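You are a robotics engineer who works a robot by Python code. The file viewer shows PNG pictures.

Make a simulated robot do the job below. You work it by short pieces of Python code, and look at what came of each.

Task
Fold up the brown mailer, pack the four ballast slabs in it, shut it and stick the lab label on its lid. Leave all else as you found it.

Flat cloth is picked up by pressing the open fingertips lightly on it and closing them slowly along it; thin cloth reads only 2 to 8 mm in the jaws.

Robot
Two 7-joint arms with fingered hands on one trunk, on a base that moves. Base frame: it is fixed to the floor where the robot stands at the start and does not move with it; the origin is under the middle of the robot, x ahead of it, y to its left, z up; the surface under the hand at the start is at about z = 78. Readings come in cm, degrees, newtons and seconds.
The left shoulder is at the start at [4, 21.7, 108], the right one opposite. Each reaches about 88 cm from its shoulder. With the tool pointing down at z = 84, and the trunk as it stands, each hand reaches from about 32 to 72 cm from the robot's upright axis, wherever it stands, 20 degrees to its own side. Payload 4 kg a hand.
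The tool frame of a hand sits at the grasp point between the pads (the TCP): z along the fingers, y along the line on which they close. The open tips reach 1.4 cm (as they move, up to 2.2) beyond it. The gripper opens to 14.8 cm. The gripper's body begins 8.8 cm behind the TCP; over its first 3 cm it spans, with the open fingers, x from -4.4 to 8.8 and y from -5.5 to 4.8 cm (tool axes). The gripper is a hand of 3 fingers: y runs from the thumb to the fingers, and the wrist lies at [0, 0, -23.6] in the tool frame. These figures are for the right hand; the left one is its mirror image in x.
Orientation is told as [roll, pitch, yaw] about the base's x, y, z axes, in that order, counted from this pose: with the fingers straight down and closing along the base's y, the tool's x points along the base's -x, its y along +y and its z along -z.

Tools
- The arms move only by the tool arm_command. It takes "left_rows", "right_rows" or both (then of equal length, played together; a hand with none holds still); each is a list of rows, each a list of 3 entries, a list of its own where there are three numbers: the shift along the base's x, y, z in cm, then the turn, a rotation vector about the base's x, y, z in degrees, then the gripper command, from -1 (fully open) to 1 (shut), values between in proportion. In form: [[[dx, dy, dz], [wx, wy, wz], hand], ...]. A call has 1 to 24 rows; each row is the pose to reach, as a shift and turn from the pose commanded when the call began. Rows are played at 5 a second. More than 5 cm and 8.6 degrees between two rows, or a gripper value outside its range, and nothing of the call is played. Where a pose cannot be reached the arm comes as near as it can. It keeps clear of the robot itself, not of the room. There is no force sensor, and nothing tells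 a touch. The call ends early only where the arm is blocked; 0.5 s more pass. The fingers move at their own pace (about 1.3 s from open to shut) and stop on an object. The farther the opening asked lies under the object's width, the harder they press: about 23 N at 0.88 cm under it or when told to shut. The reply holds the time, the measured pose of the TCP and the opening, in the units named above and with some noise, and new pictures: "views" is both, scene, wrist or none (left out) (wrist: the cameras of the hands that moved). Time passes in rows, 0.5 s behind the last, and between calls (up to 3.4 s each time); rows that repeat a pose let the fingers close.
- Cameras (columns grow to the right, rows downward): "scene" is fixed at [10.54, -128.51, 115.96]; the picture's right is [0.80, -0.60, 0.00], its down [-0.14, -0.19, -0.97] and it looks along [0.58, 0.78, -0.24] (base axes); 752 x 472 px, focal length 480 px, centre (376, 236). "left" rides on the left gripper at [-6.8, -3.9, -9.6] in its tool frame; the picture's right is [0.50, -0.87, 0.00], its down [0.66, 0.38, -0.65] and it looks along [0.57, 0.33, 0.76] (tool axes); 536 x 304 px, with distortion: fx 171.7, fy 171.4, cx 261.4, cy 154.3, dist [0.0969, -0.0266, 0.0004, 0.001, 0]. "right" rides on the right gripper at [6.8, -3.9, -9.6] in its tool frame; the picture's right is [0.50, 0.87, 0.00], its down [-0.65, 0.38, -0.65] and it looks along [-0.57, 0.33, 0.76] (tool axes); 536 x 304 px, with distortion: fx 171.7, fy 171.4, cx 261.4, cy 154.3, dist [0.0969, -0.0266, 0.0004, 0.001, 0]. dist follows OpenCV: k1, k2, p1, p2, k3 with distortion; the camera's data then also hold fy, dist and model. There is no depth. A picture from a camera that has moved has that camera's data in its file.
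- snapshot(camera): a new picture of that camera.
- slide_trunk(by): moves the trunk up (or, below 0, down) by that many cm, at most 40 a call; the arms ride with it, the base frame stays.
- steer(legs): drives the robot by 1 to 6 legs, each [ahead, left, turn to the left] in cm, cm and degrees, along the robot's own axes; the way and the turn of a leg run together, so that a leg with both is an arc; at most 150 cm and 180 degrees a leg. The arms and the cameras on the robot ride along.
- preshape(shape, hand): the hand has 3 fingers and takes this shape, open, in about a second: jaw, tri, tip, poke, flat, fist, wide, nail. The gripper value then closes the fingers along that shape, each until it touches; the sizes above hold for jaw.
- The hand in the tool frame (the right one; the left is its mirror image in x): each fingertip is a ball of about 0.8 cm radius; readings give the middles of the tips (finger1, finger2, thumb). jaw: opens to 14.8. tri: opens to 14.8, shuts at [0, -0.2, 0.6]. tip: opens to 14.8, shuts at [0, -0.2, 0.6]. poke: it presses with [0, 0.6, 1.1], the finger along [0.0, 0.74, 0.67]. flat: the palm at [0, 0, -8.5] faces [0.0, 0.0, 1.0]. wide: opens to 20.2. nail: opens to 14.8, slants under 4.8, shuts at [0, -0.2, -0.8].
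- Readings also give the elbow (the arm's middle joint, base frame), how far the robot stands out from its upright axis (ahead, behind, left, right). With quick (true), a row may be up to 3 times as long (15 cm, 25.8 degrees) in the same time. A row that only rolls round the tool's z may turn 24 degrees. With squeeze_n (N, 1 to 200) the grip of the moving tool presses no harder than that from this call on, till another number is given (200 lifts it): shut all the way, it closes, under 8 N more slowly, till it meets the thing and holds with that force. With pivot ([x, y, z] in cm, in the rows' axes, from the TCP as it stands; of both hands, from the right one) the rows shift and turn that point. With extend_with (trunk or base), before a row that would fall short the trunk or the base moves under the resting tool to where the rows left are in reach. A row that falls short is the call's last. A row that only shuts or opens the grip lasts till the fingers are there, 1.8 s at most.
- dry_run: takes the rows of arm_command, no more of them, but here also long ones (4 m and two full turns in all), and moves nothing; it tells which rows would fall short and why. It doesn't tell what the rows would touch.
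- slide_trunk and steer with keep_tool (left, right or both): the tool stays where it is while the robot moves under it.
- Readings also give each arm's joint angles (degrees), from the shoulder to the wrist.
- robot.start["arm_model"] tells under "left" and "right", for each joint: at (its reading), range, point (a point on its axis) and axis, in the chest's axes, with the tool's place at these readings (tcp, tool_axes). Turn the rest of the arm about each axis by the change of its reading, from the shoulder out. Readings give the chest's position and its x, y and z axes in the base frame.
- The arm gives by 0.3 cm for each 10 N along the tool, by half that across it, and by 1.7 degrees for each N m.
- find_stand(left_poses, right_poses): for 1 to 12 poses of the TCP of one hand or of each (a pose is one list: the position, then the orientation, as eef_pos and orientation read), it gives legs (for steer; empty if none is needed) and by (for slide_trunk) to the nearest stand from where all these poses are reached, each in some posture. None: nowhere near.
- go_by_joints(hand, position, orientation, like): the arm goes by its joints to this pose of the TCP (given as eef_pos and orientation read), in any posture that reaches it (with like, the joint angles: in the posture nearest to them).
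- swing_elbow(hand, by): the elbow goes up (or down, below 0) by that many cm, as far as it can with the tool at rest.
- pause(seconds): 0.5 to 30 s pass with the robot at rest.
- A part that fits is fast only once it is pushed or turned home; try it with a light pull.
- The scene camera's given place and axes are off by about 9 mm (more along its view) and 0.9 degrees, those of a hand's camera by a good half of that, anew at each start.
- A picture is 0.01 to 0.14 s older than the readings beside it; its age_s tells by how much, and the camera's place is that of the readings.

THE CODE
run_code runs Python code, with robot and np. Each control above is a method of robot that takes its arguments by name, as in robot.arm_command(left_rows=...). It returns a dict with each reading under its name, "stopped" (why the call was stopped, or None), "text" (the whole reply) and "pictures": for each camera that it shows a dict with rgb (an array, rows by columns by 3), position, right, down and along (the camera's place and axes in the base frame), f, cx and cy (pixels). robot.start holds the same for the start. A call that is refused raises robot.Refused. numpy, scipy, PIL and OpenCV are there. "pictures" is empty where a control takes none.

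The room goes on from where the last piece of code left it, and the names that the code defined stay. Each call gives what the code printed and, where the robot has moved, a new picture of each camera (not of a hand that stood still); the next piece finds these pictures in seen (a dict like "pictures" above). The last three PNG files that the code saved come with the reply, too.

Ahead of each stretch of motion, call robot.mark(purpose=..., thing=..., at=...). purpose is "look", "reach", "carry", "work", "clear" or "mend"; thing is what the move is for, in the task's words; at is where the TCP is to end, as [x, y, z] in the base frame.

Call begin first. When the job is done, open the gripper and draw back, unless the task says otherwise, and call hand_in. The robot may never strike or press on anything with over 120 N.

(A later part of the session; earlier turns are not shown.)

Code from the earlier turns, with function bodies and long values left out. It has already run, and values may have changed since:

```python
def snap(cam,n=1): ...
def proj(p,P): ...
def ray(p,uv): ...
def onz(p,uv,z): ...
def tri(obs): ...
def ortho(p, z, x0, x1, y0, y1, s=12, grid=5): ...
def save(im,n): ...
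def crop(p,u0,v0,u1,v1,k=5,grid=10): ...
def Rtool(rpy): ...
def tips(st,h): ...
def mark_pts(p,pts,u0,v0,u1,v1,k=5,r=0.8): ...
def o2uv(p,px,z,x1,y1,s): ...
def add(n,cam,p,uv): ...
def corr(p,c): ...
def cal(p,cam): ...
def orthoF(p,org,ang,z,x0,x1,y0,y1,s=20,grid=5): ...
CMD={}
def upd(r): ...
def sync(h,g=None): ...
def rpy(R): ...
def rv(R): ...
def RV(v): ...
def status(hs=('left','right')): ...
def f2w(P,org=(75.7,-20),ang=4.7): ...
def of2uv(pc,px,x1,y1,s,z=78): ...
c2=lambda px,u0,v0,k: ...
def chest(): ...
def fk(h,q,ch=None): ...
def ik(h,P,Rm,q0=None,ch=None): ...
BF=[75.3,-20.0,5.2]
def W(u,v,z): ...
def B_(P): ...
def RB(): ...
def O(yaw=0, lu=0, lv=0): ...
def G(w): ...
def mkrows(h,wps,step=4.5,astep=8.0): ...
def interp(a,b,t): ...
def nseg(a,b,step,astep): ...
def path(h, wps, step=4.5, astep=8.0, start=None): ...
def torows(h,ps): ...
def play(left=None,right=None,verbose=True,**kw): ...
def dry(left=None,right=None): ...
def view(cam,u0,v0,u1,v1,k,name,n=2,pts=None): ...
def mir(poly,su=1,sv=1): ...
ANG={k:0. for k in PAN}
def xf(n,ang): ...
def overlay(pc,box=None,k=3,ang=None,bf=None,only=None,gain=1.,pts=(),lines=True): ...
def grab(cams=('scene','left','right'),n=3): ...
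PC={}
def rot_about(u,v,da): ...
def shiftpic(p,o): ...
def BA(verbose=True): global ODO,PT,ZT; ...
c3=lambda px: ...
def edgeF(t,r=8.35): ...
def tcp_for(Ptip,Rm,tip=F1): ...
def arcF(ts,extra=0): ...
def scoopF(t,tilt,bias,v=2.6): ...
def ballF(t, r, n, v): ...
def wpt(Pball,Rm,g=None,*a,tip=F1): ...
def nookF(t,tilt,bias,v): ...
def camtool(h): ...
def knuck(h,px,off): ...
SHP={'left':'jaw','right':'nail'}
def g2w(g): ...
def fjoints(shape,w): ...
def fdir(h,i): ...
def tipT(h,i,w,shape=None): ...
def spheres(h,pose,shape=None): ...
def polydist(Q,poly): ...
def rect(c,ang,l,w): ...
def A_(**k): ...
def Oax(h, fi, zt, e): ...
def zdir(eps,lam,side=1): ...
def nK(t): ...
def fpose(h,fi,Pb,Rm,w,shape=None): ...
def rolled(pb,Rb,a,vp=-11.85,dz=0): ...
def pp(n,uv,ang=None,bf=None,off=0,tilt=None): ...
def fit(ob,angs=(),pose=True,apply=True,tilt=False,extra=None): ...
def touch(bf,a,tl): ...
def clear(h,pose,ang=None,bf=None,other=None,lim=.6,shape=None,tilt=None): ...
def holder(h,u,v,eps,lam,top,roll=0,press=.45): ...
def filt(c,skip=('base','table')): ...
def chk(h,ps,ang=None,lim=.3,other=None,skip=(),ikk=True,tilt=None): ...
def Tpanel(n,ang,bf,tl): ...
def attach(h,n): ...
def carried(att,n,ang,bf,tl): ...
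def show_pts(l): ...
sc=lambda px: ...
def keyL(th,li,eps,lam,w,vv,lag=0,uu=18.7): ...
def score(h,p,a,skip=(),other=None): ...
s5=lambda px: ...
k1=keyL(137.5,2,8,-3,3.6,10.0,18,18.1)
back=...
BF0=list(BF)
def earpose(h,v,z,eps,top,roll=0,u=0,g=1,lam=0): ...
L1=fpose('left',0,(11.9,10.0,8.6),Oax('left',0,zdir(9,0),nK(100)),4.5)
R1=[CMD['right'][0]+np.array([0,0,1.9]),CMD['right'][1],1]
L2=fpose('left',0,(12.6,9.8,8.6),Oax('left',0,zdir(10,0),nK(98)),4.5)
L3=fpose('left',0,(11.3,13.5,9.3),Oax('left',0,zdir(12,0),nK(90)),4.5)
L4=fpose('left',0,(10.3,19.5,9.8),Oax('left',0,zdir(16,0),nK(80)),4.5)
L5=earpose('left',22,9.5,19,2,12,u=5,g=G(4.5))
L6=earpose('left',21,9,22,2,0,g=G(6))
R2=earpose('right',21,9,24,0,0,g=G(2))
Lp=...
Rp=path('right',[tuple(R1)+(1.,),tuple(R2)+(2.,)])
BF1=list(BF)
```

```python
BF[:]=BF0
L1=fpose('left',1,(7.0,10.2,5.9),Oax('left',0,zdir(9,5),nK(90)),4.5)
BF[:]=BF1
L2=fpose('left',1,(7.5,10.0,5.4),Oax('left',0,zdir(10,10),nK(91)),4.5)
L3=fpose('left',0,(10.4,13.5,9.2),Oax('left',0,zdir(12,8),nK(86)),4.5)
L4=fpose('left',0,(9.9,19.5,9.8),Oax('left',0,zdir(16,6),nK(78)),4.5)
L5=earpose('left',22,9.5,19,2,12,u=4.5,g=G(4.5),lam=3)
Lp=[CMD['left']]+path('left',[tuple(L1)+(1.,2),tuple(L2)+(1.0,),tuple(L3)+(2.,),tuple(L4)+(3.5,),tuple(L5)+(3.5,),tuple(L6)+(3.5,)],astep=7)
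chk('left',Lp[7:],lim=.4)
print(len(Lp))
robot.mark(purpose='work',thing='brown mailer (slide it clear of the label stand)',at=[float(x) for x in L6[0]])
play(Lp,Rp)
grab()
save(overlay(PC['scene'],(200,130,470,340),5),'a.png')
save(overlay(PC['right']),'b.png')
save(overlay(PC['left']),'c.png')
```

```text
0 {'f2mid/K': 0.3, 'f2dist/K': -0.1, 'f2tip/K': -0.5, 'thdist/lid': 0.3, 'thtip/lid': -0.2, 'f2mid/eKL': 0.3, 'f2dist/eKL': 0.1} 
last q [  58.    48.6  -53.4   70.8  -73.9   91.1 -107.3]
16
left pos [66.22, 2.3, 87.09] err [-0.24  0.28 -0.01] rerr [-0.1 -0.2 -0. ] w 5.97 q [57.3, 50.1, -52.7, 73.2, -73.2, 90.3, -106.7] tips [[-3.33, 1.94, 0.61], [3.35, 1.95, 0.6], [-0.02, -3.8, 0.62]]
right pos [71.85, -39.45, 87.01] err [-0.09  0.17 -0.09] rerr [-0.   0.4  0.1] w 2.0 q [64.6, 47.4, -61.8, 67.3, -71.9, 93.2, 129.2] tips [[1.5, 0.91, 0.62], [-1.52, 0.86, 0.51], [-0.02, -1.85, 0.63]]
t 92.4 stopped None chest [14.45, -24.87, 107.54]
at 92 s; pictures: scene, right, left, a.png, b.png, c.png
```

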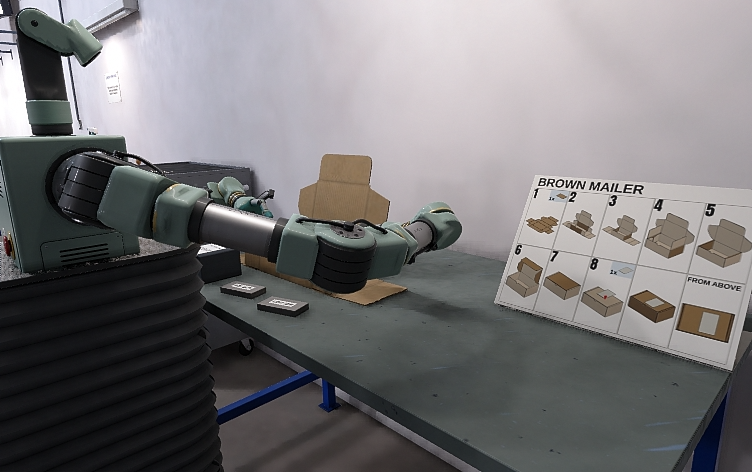

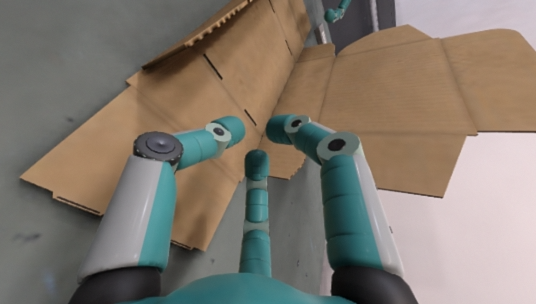

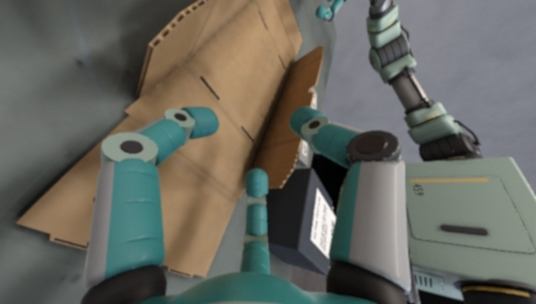

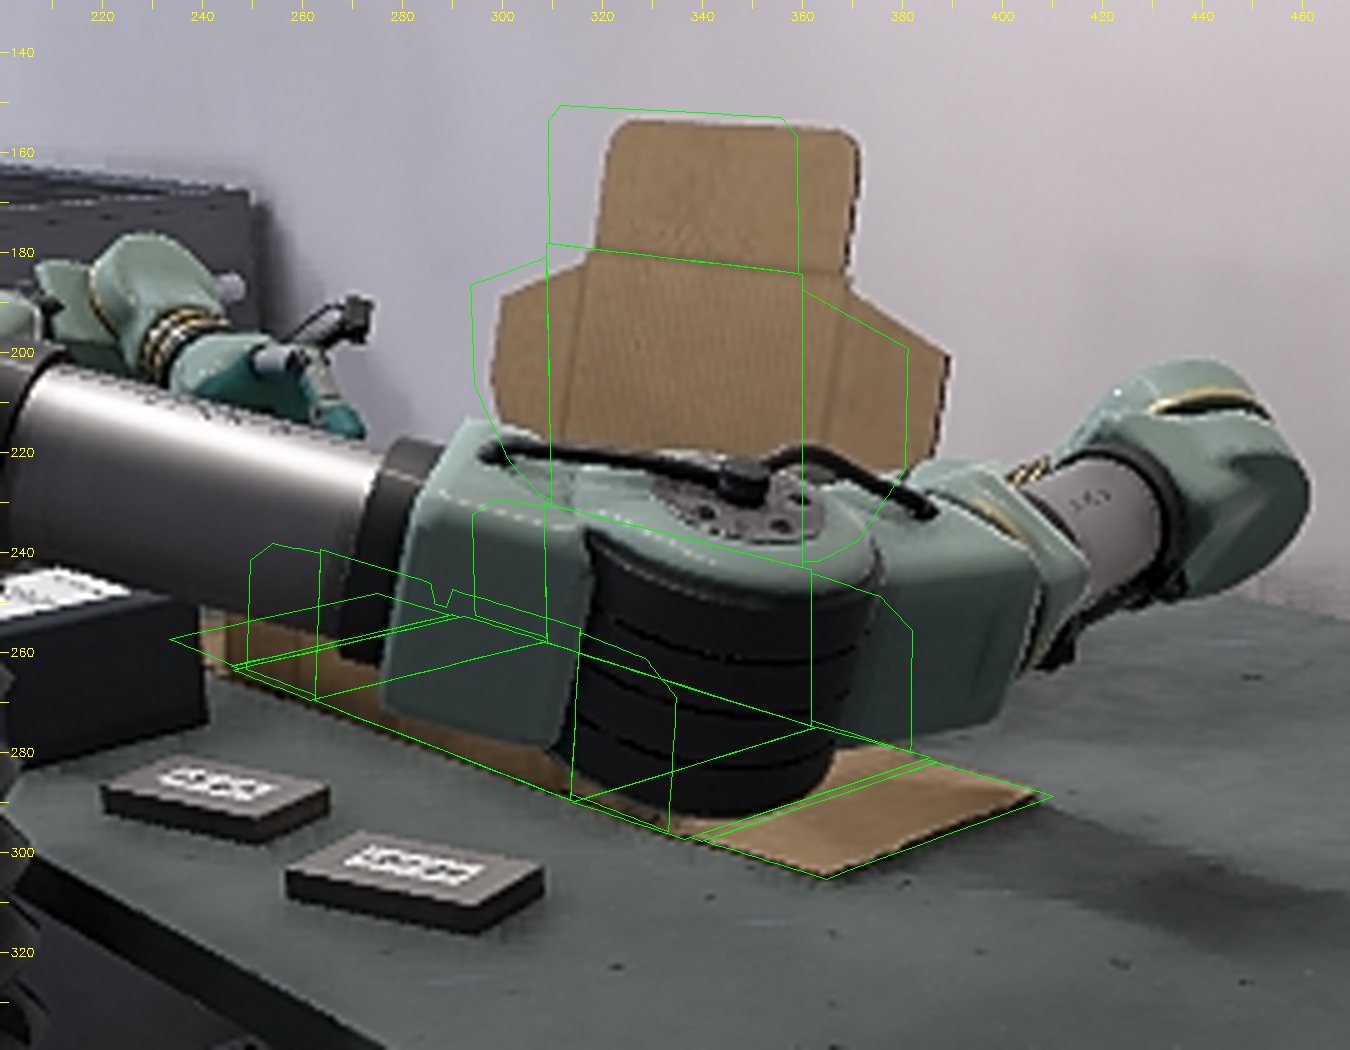

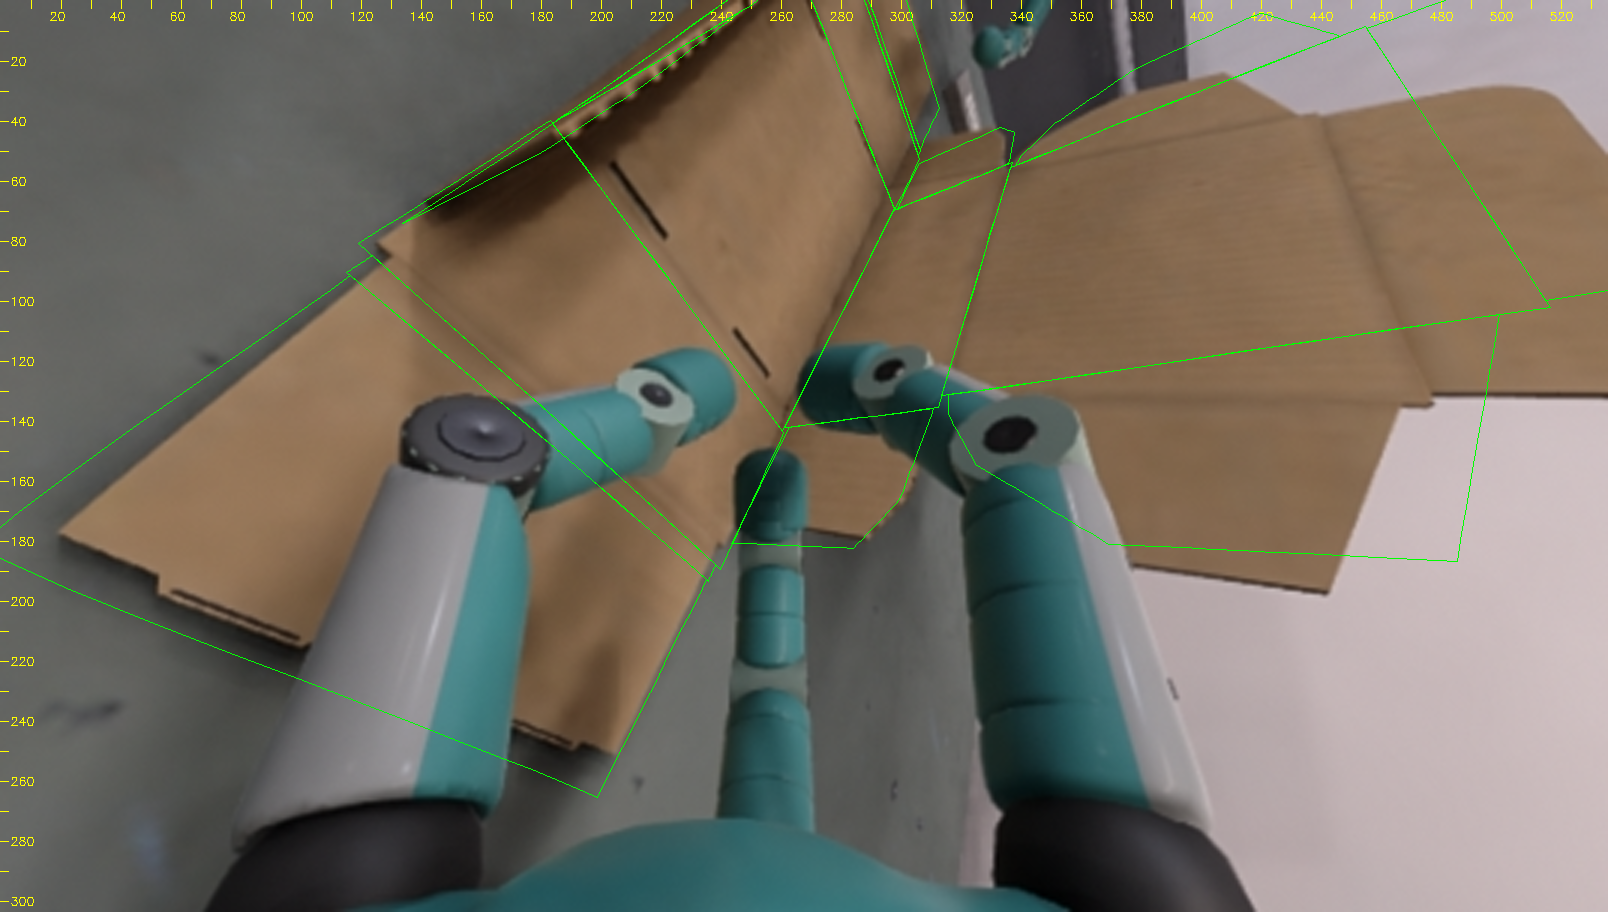

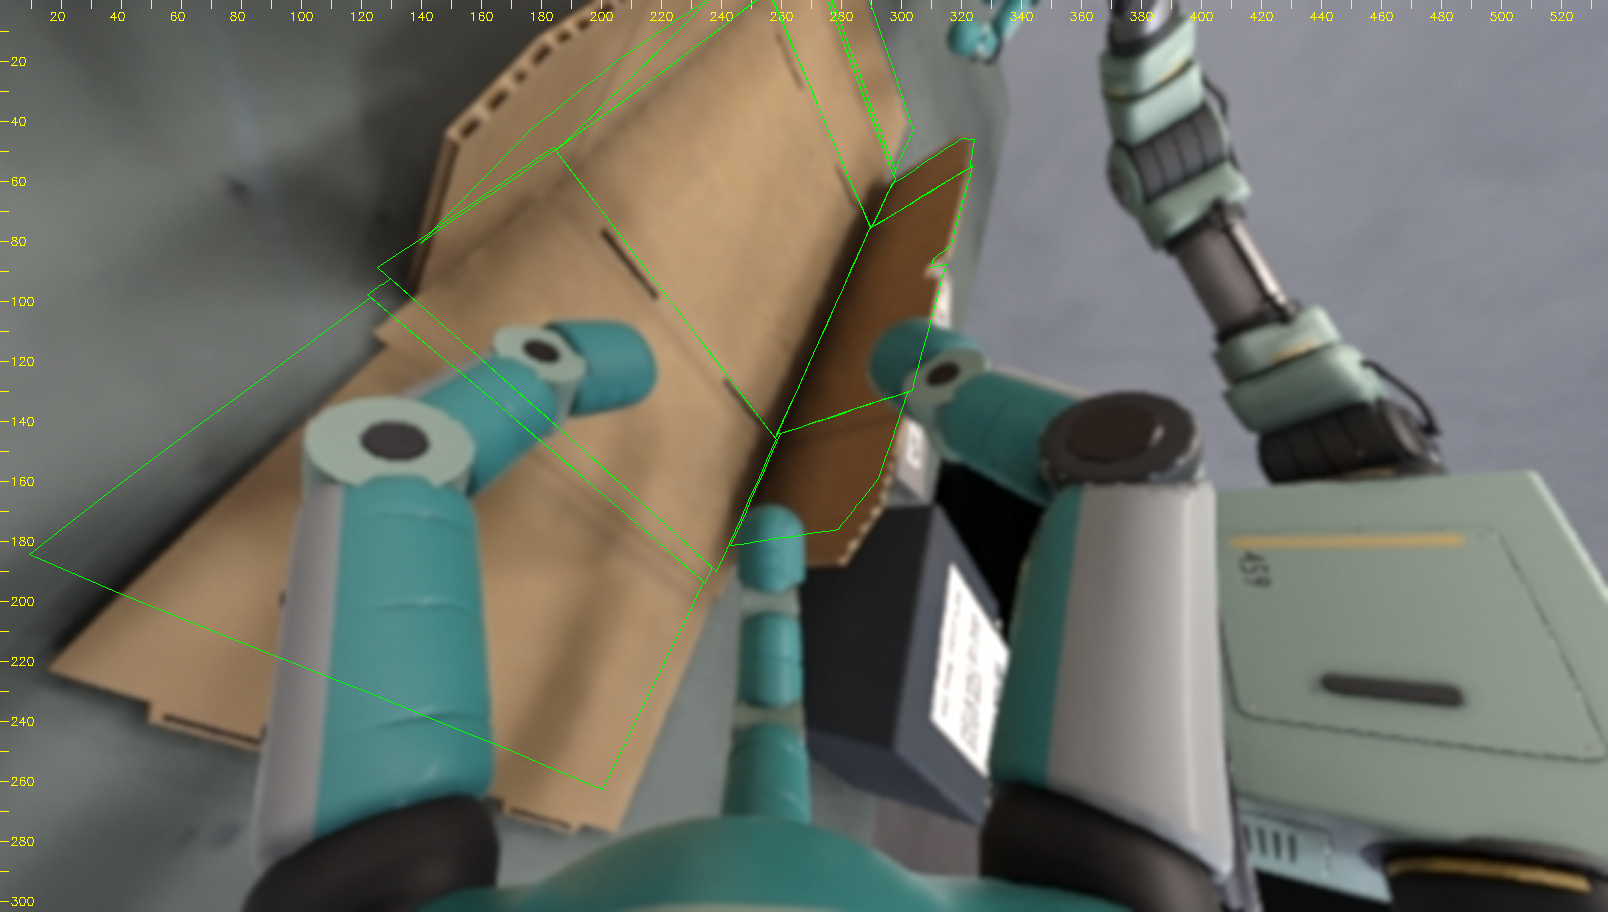

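```python
ob=[('base',(-5.6,-11.3),'right',c3((612,162))),('base',(-2.45,-11.3),'right',c3((667,238))),('base',(2.45,-11.3),'right',c3((734,328))),('base',(5.6,-11.3),'right',c3((769,377))),('oR',(-7.85,-20.2),'right',c3((376,245))),('iR',(-7.2,-28.95),'right',c3((59,535))),('iR',(7.2,-28.95),'right',c3((615,757))),('flR',(28.2,-18.4),'right',c3((1328,594))),('lid',(31.2,-10.8),'right',c3((1433,404))),('lid',(31.2,10.8),'right',c3((1315,114))),('flL',(28.2,18.4),'right',c3((1225,73))),
('base',(5.6,11.3),'left',c3((603,230))),('base',(2.45,11.3),'left',c3((657,297))),('base',(-2.45,11.3),'left',c3((724,380))),('oL',(7.85,20.2),'left',c3((374,333))),('iL',(7.2,28.95),'left',c3((48,670))),('iL',(-7.2,28.95),'left',c3((620,830))),('eKL',(14.3,18.9),'left',c3((452,135))),('eFL',(-14.3,18.9),'left',c3((845,565))),('F',(-15.1,0),'left',c3((927,272))),('eKR',(14.3,-18.9),'right',c3((868,538))),
('flR',(28.2,-18.4),'scene',s5((950,356))),('lid',(31.2,-10.8),'scene',s5((850,276))),('flL',(28.2,18.4),'scene',s5((503,298)))]
fit(ob,('F','K','lid','oR','oL','eKL','eFL','eKR'))
save(overlay(PC['right']),'b.png')
save(overlay(PC['left']),'c.png')
for h in ('left','right'): print(h,np.round(B_(CMD[h][0]),2))
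```

```text
[ 68.58 -17.79   9.4 ] [0 0 0] {'F': 100.2, 'K': 88.8, 'lid': -21.3, 'oR': -1.0, 'oL': 0.1, 'eKL': -12.7, 'eFL': -3.5, 'eKR': -7.9} [ 1.7  1.3  1.2  1.1  3.6  4.3  2.7 10.2  2.6  2.1  4.   2.   1.7  1.1
  2.6  3.5  0.6  7.7  0.6  0.4  2.8  0.9  1.6  1.5]
left [ 1.14 19.89  9.  ]
right [ -0.25 -22.08   9.  ]
at 92 s; pictures: b.png, c.png
```

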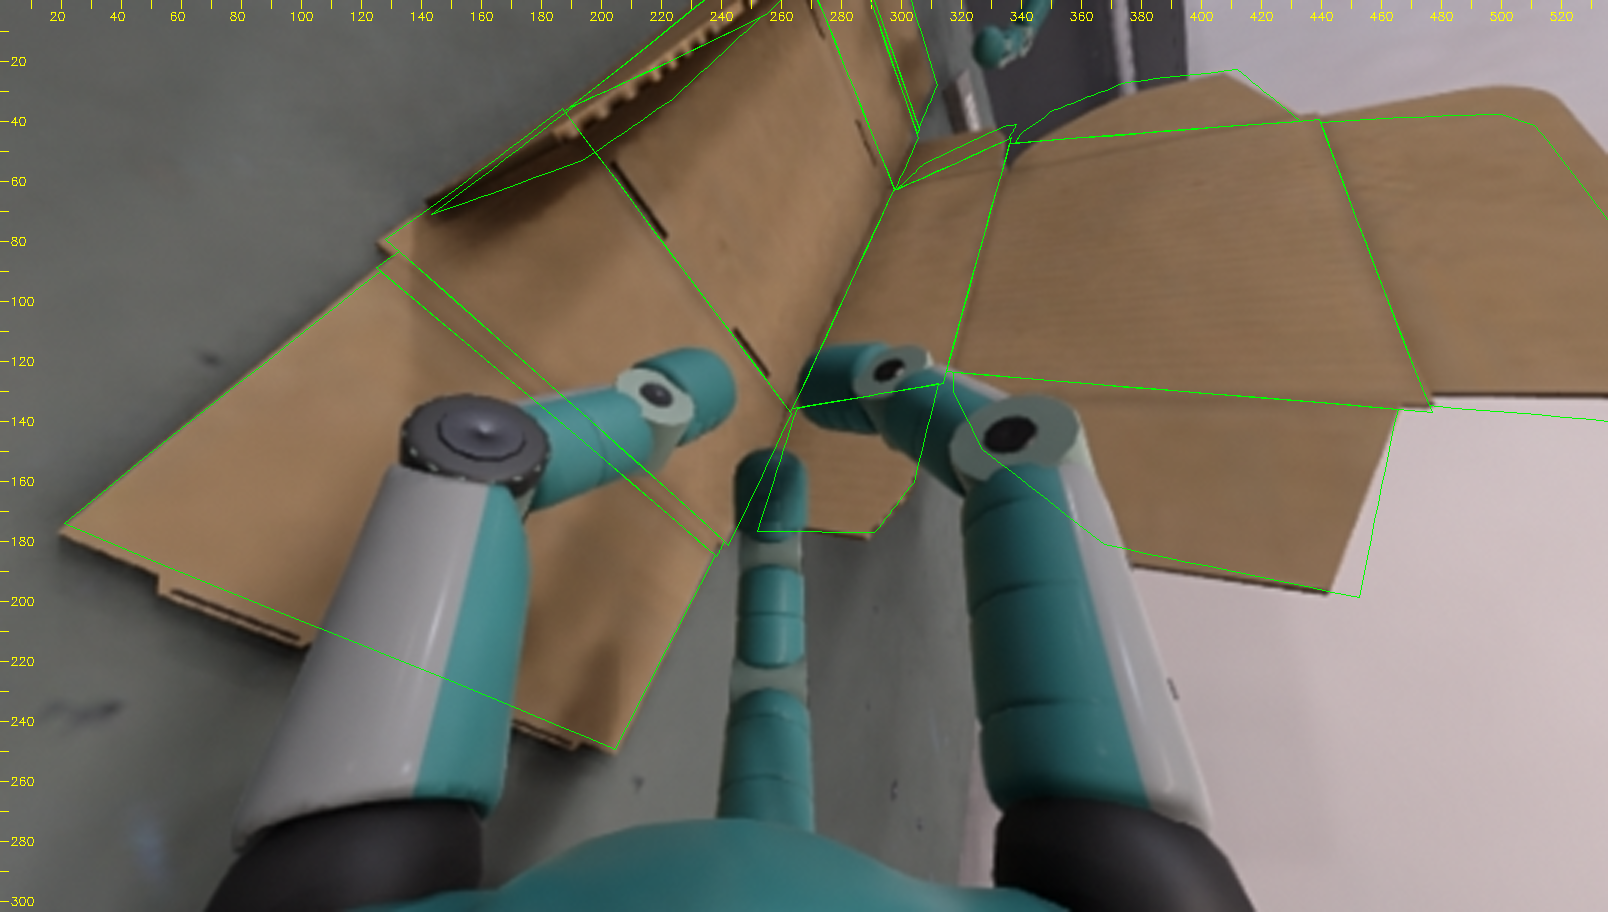

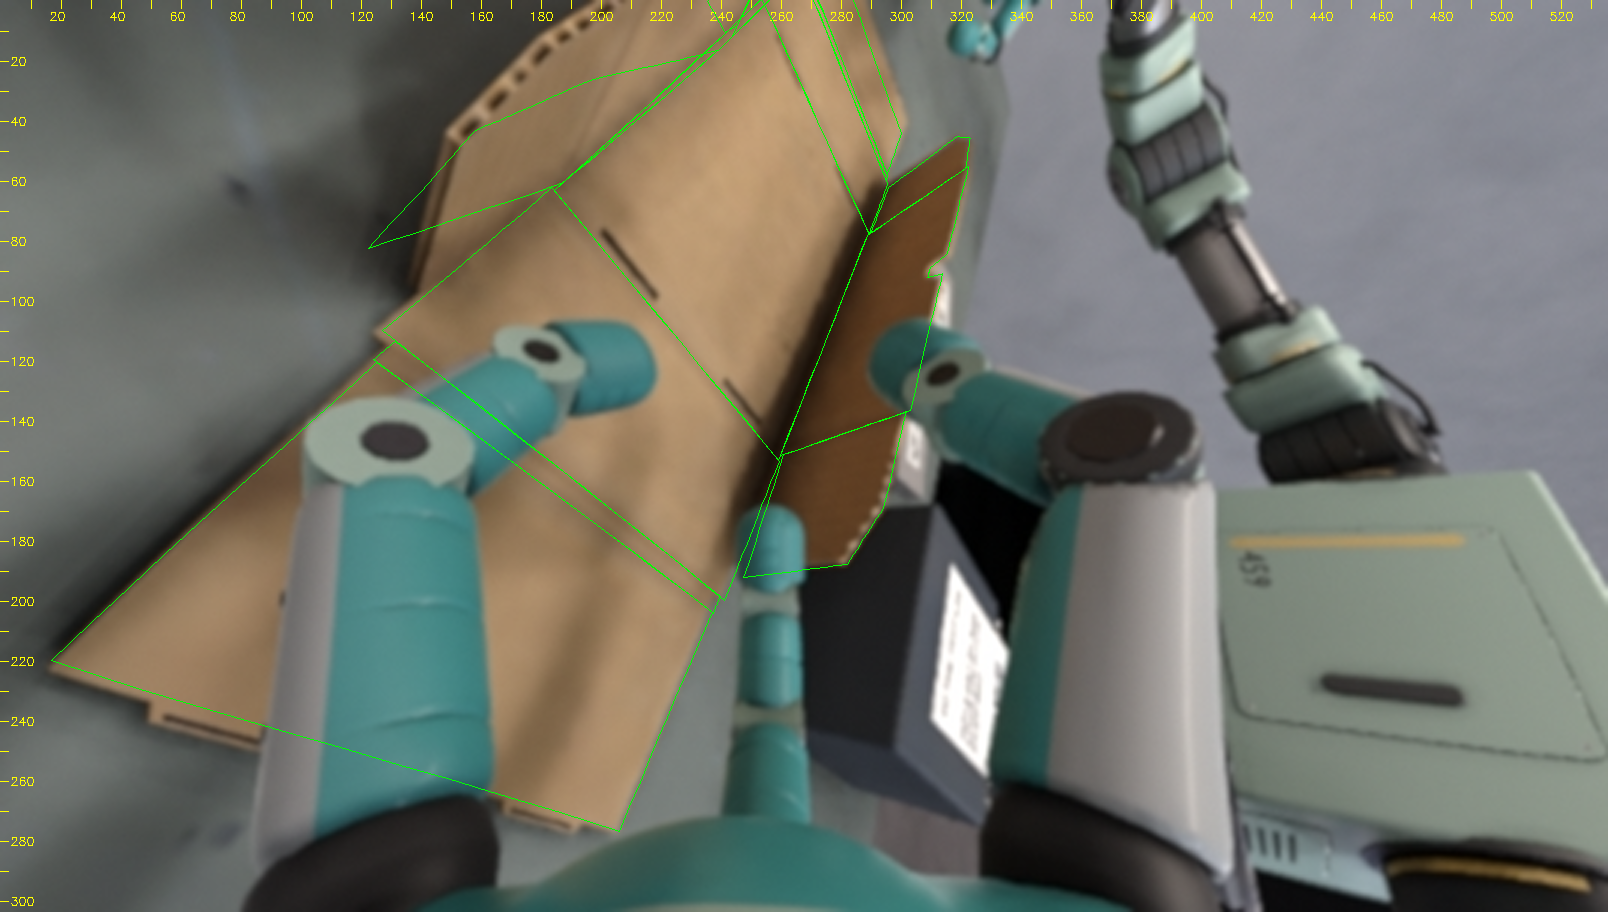

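```python
ANG.update(K=76,lid=0,eKL=0,eFL=0,eKR=0,oR=0,oL=0,F=97)
fit(ob,('F','K','lid'))
save(overlay(PC['right']),'b.png')
save(overlay(PC['left']),'c.png')
save(overlay(PC['scene'],(200,130,470,340),5),'a.png')
for h in ('left','right'): print(h,np.round(B_(CMD[h][0]),2))
```

```text
[ 68.53 -17.76   9.42] [0. 0. 0.] {'F': 98.5, 'K': 72.5, 'lid': 3.9} [ 1.5  1.3  1.1  1.2  4.7  5.1  2.9 13.8  5.2  4.5  5.3  2.6  2.2  1.5
  2.6  2.7  0.9  1.1  1.3  1.5  3.   1.8  0.8  2. ]
left [ 1.19 19.86  9.  ]
right [ -0.22 -22.12   9.  ]
at 92 s; pictures: b.png, c.png, a.png
```

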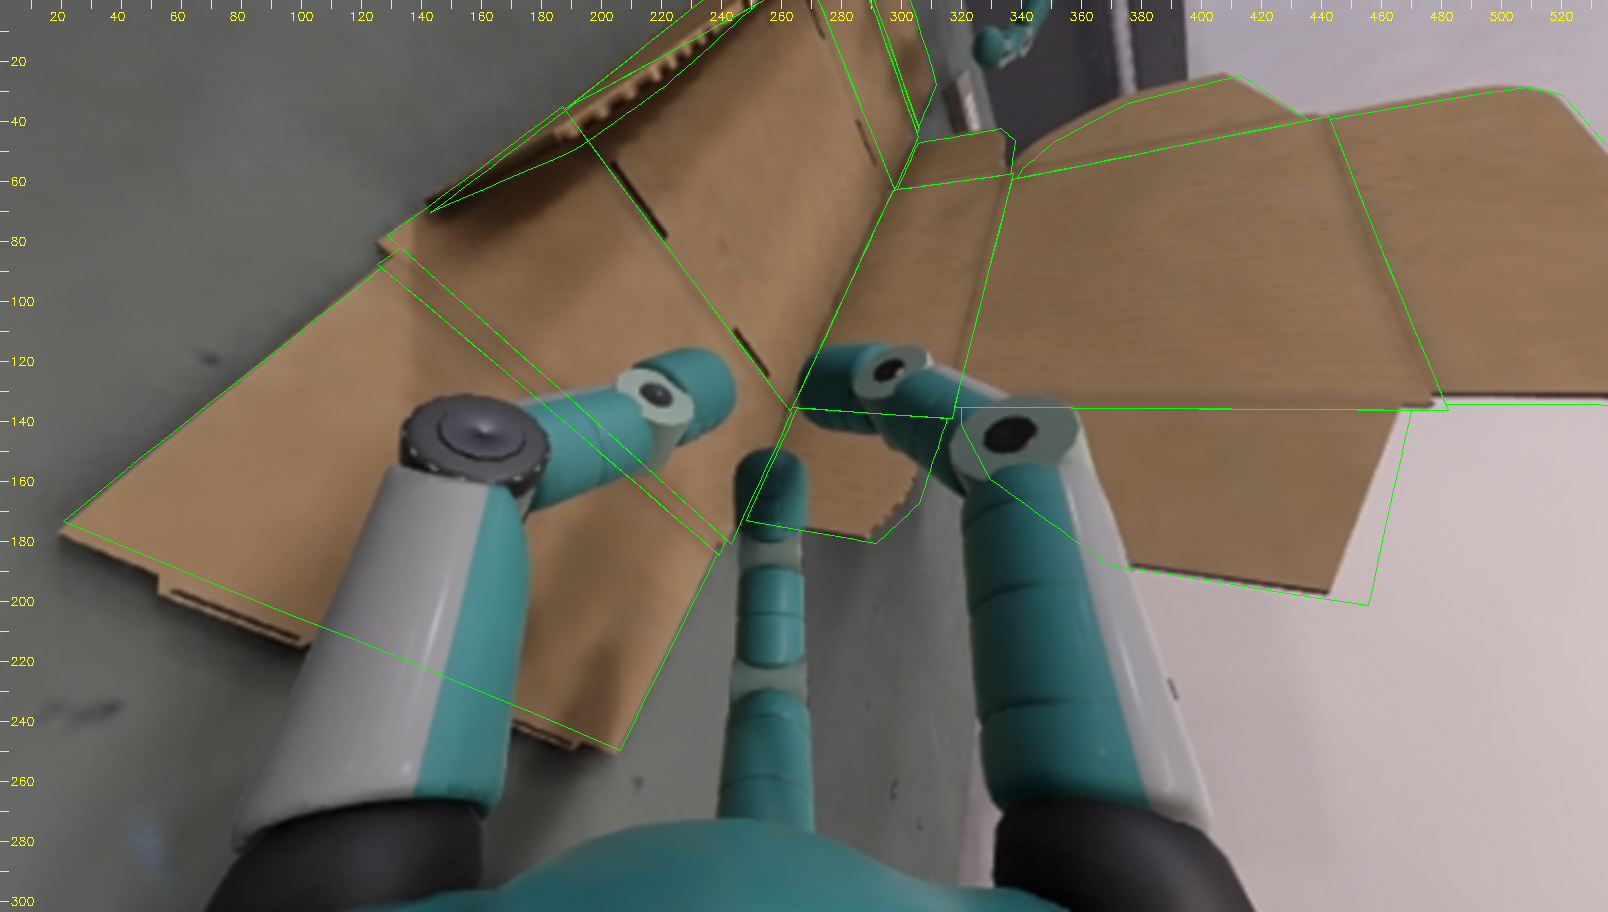

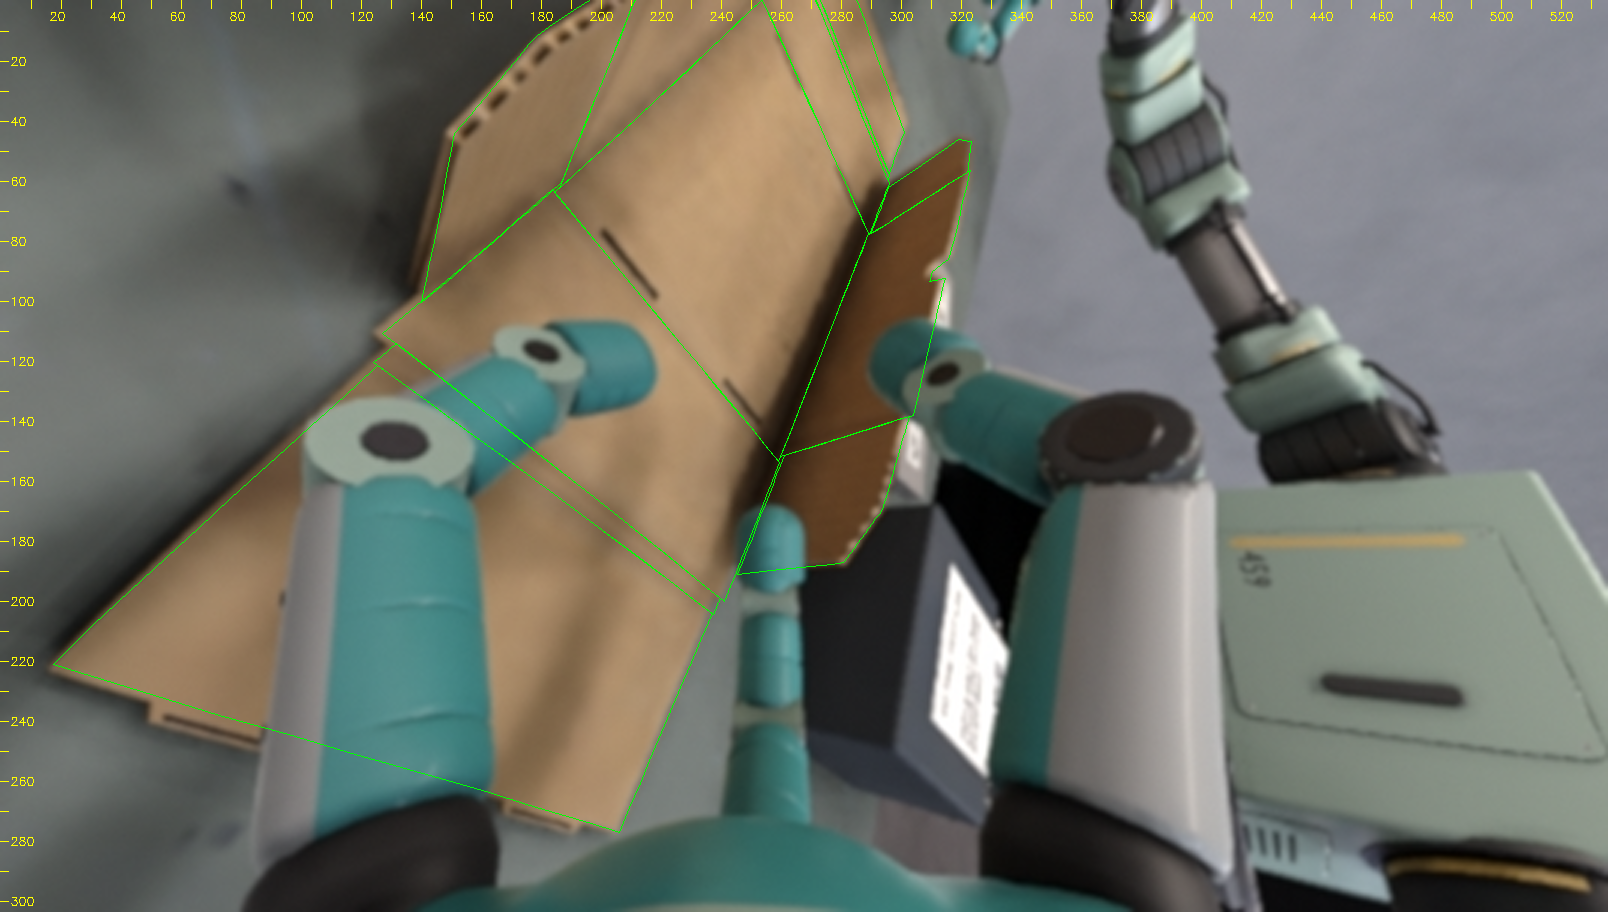

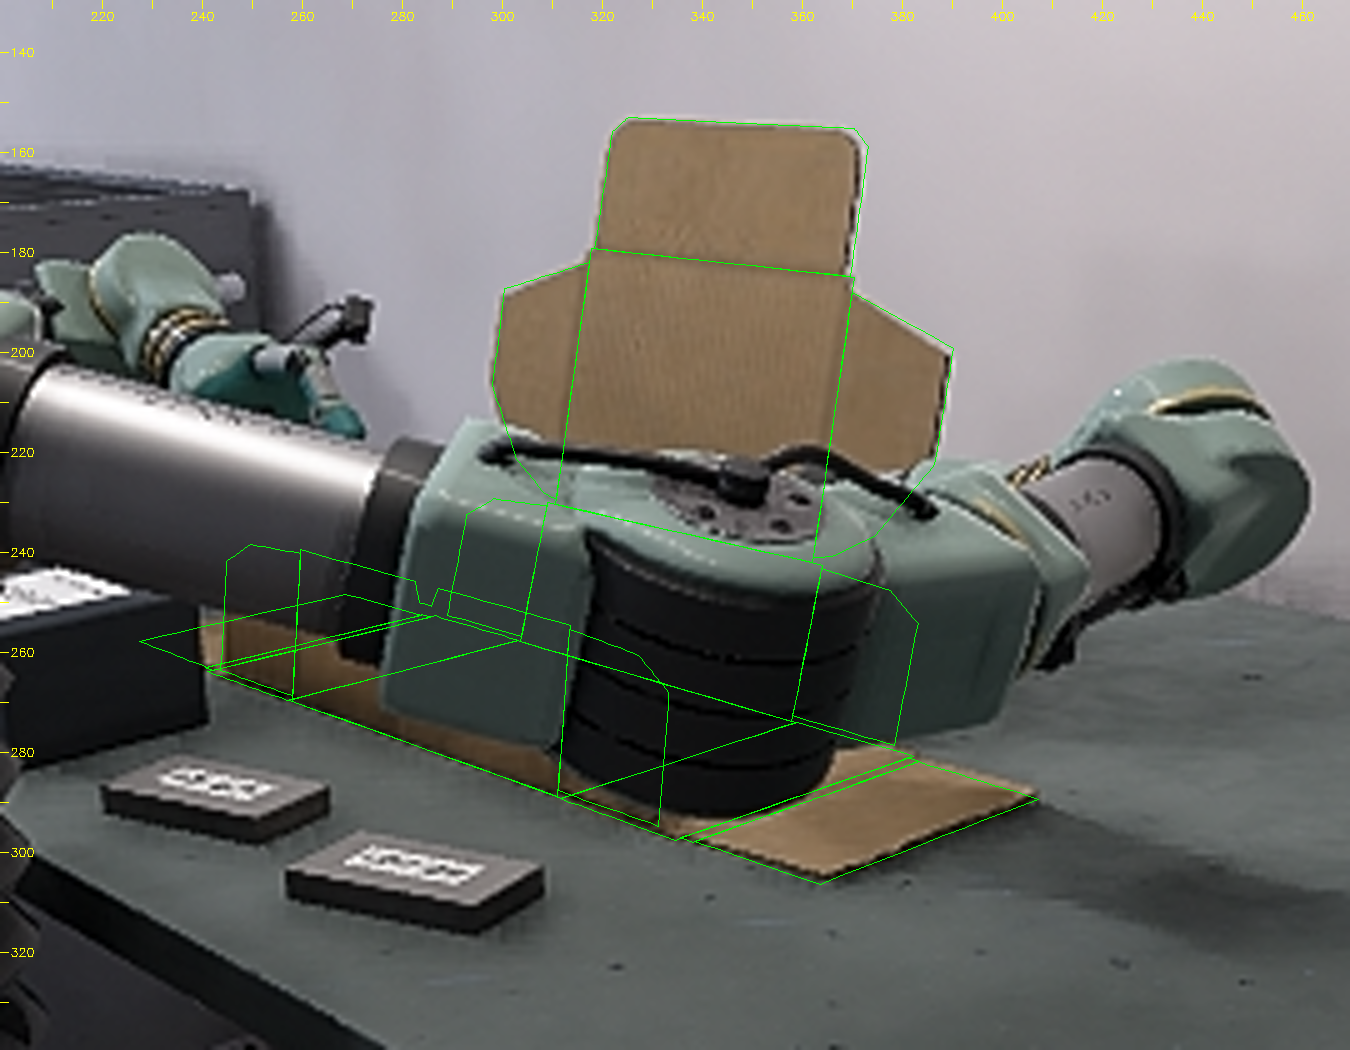

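```python
robot.mark(purpose='reach',thing='ears of the brown mailer',at=[float(x) for x in CMD['left'][0]])
try:
    r=upd(robot.preshape(shape='wide',hand='both'))
except Exception as e:
    print('both refused',e)
    for h in ('left','right'): r=upd(robot.preshape(shape='wide',hand=h))
for h in ('left','right'): CMD[h][2]=-1;SHP[h]='wide'
status()
grab()
save(overlay(PC['right'],lines=False),'b.png')
save(overlay(PC['left'],lines=False),'c.png')
save(overlay(PC['scene'],(200,130,470,340),5,lines=False),'a.png')
```

```text
both refused no such shape or hand
left pos [66.22, 2.29, 87.09] err [-0.24  0.27 -0.01] rerr [-0.1 -0.2 -0. ] w 20.19 q [57.3, 50.1, -52.7, 73.2, -73.2, 90.3, -106.7] tips [[-9.59, 5.55, -1.2], [9.59, 5.54, -1.18], [0.07, -10.98, -1.37]]
right pos [71.91, -39.37, 87.14] err [-0.03  0.25  0.04] rerr [-0.   0.4  0.1] w 16.01 q [64.6, 47.2, -61.8, 67.2, -71.9, 93.2, 129.1] tips [[9.27, 5.29, -1.0], [-9.3, 5.4, -0.96], [0.01, -10.17, -0.71]]
t 94.3 stopped None chest [14.44, -24.87, 107.54]
at 95 s; pictures: scene, right, left, b.png, c.png, a.png
```

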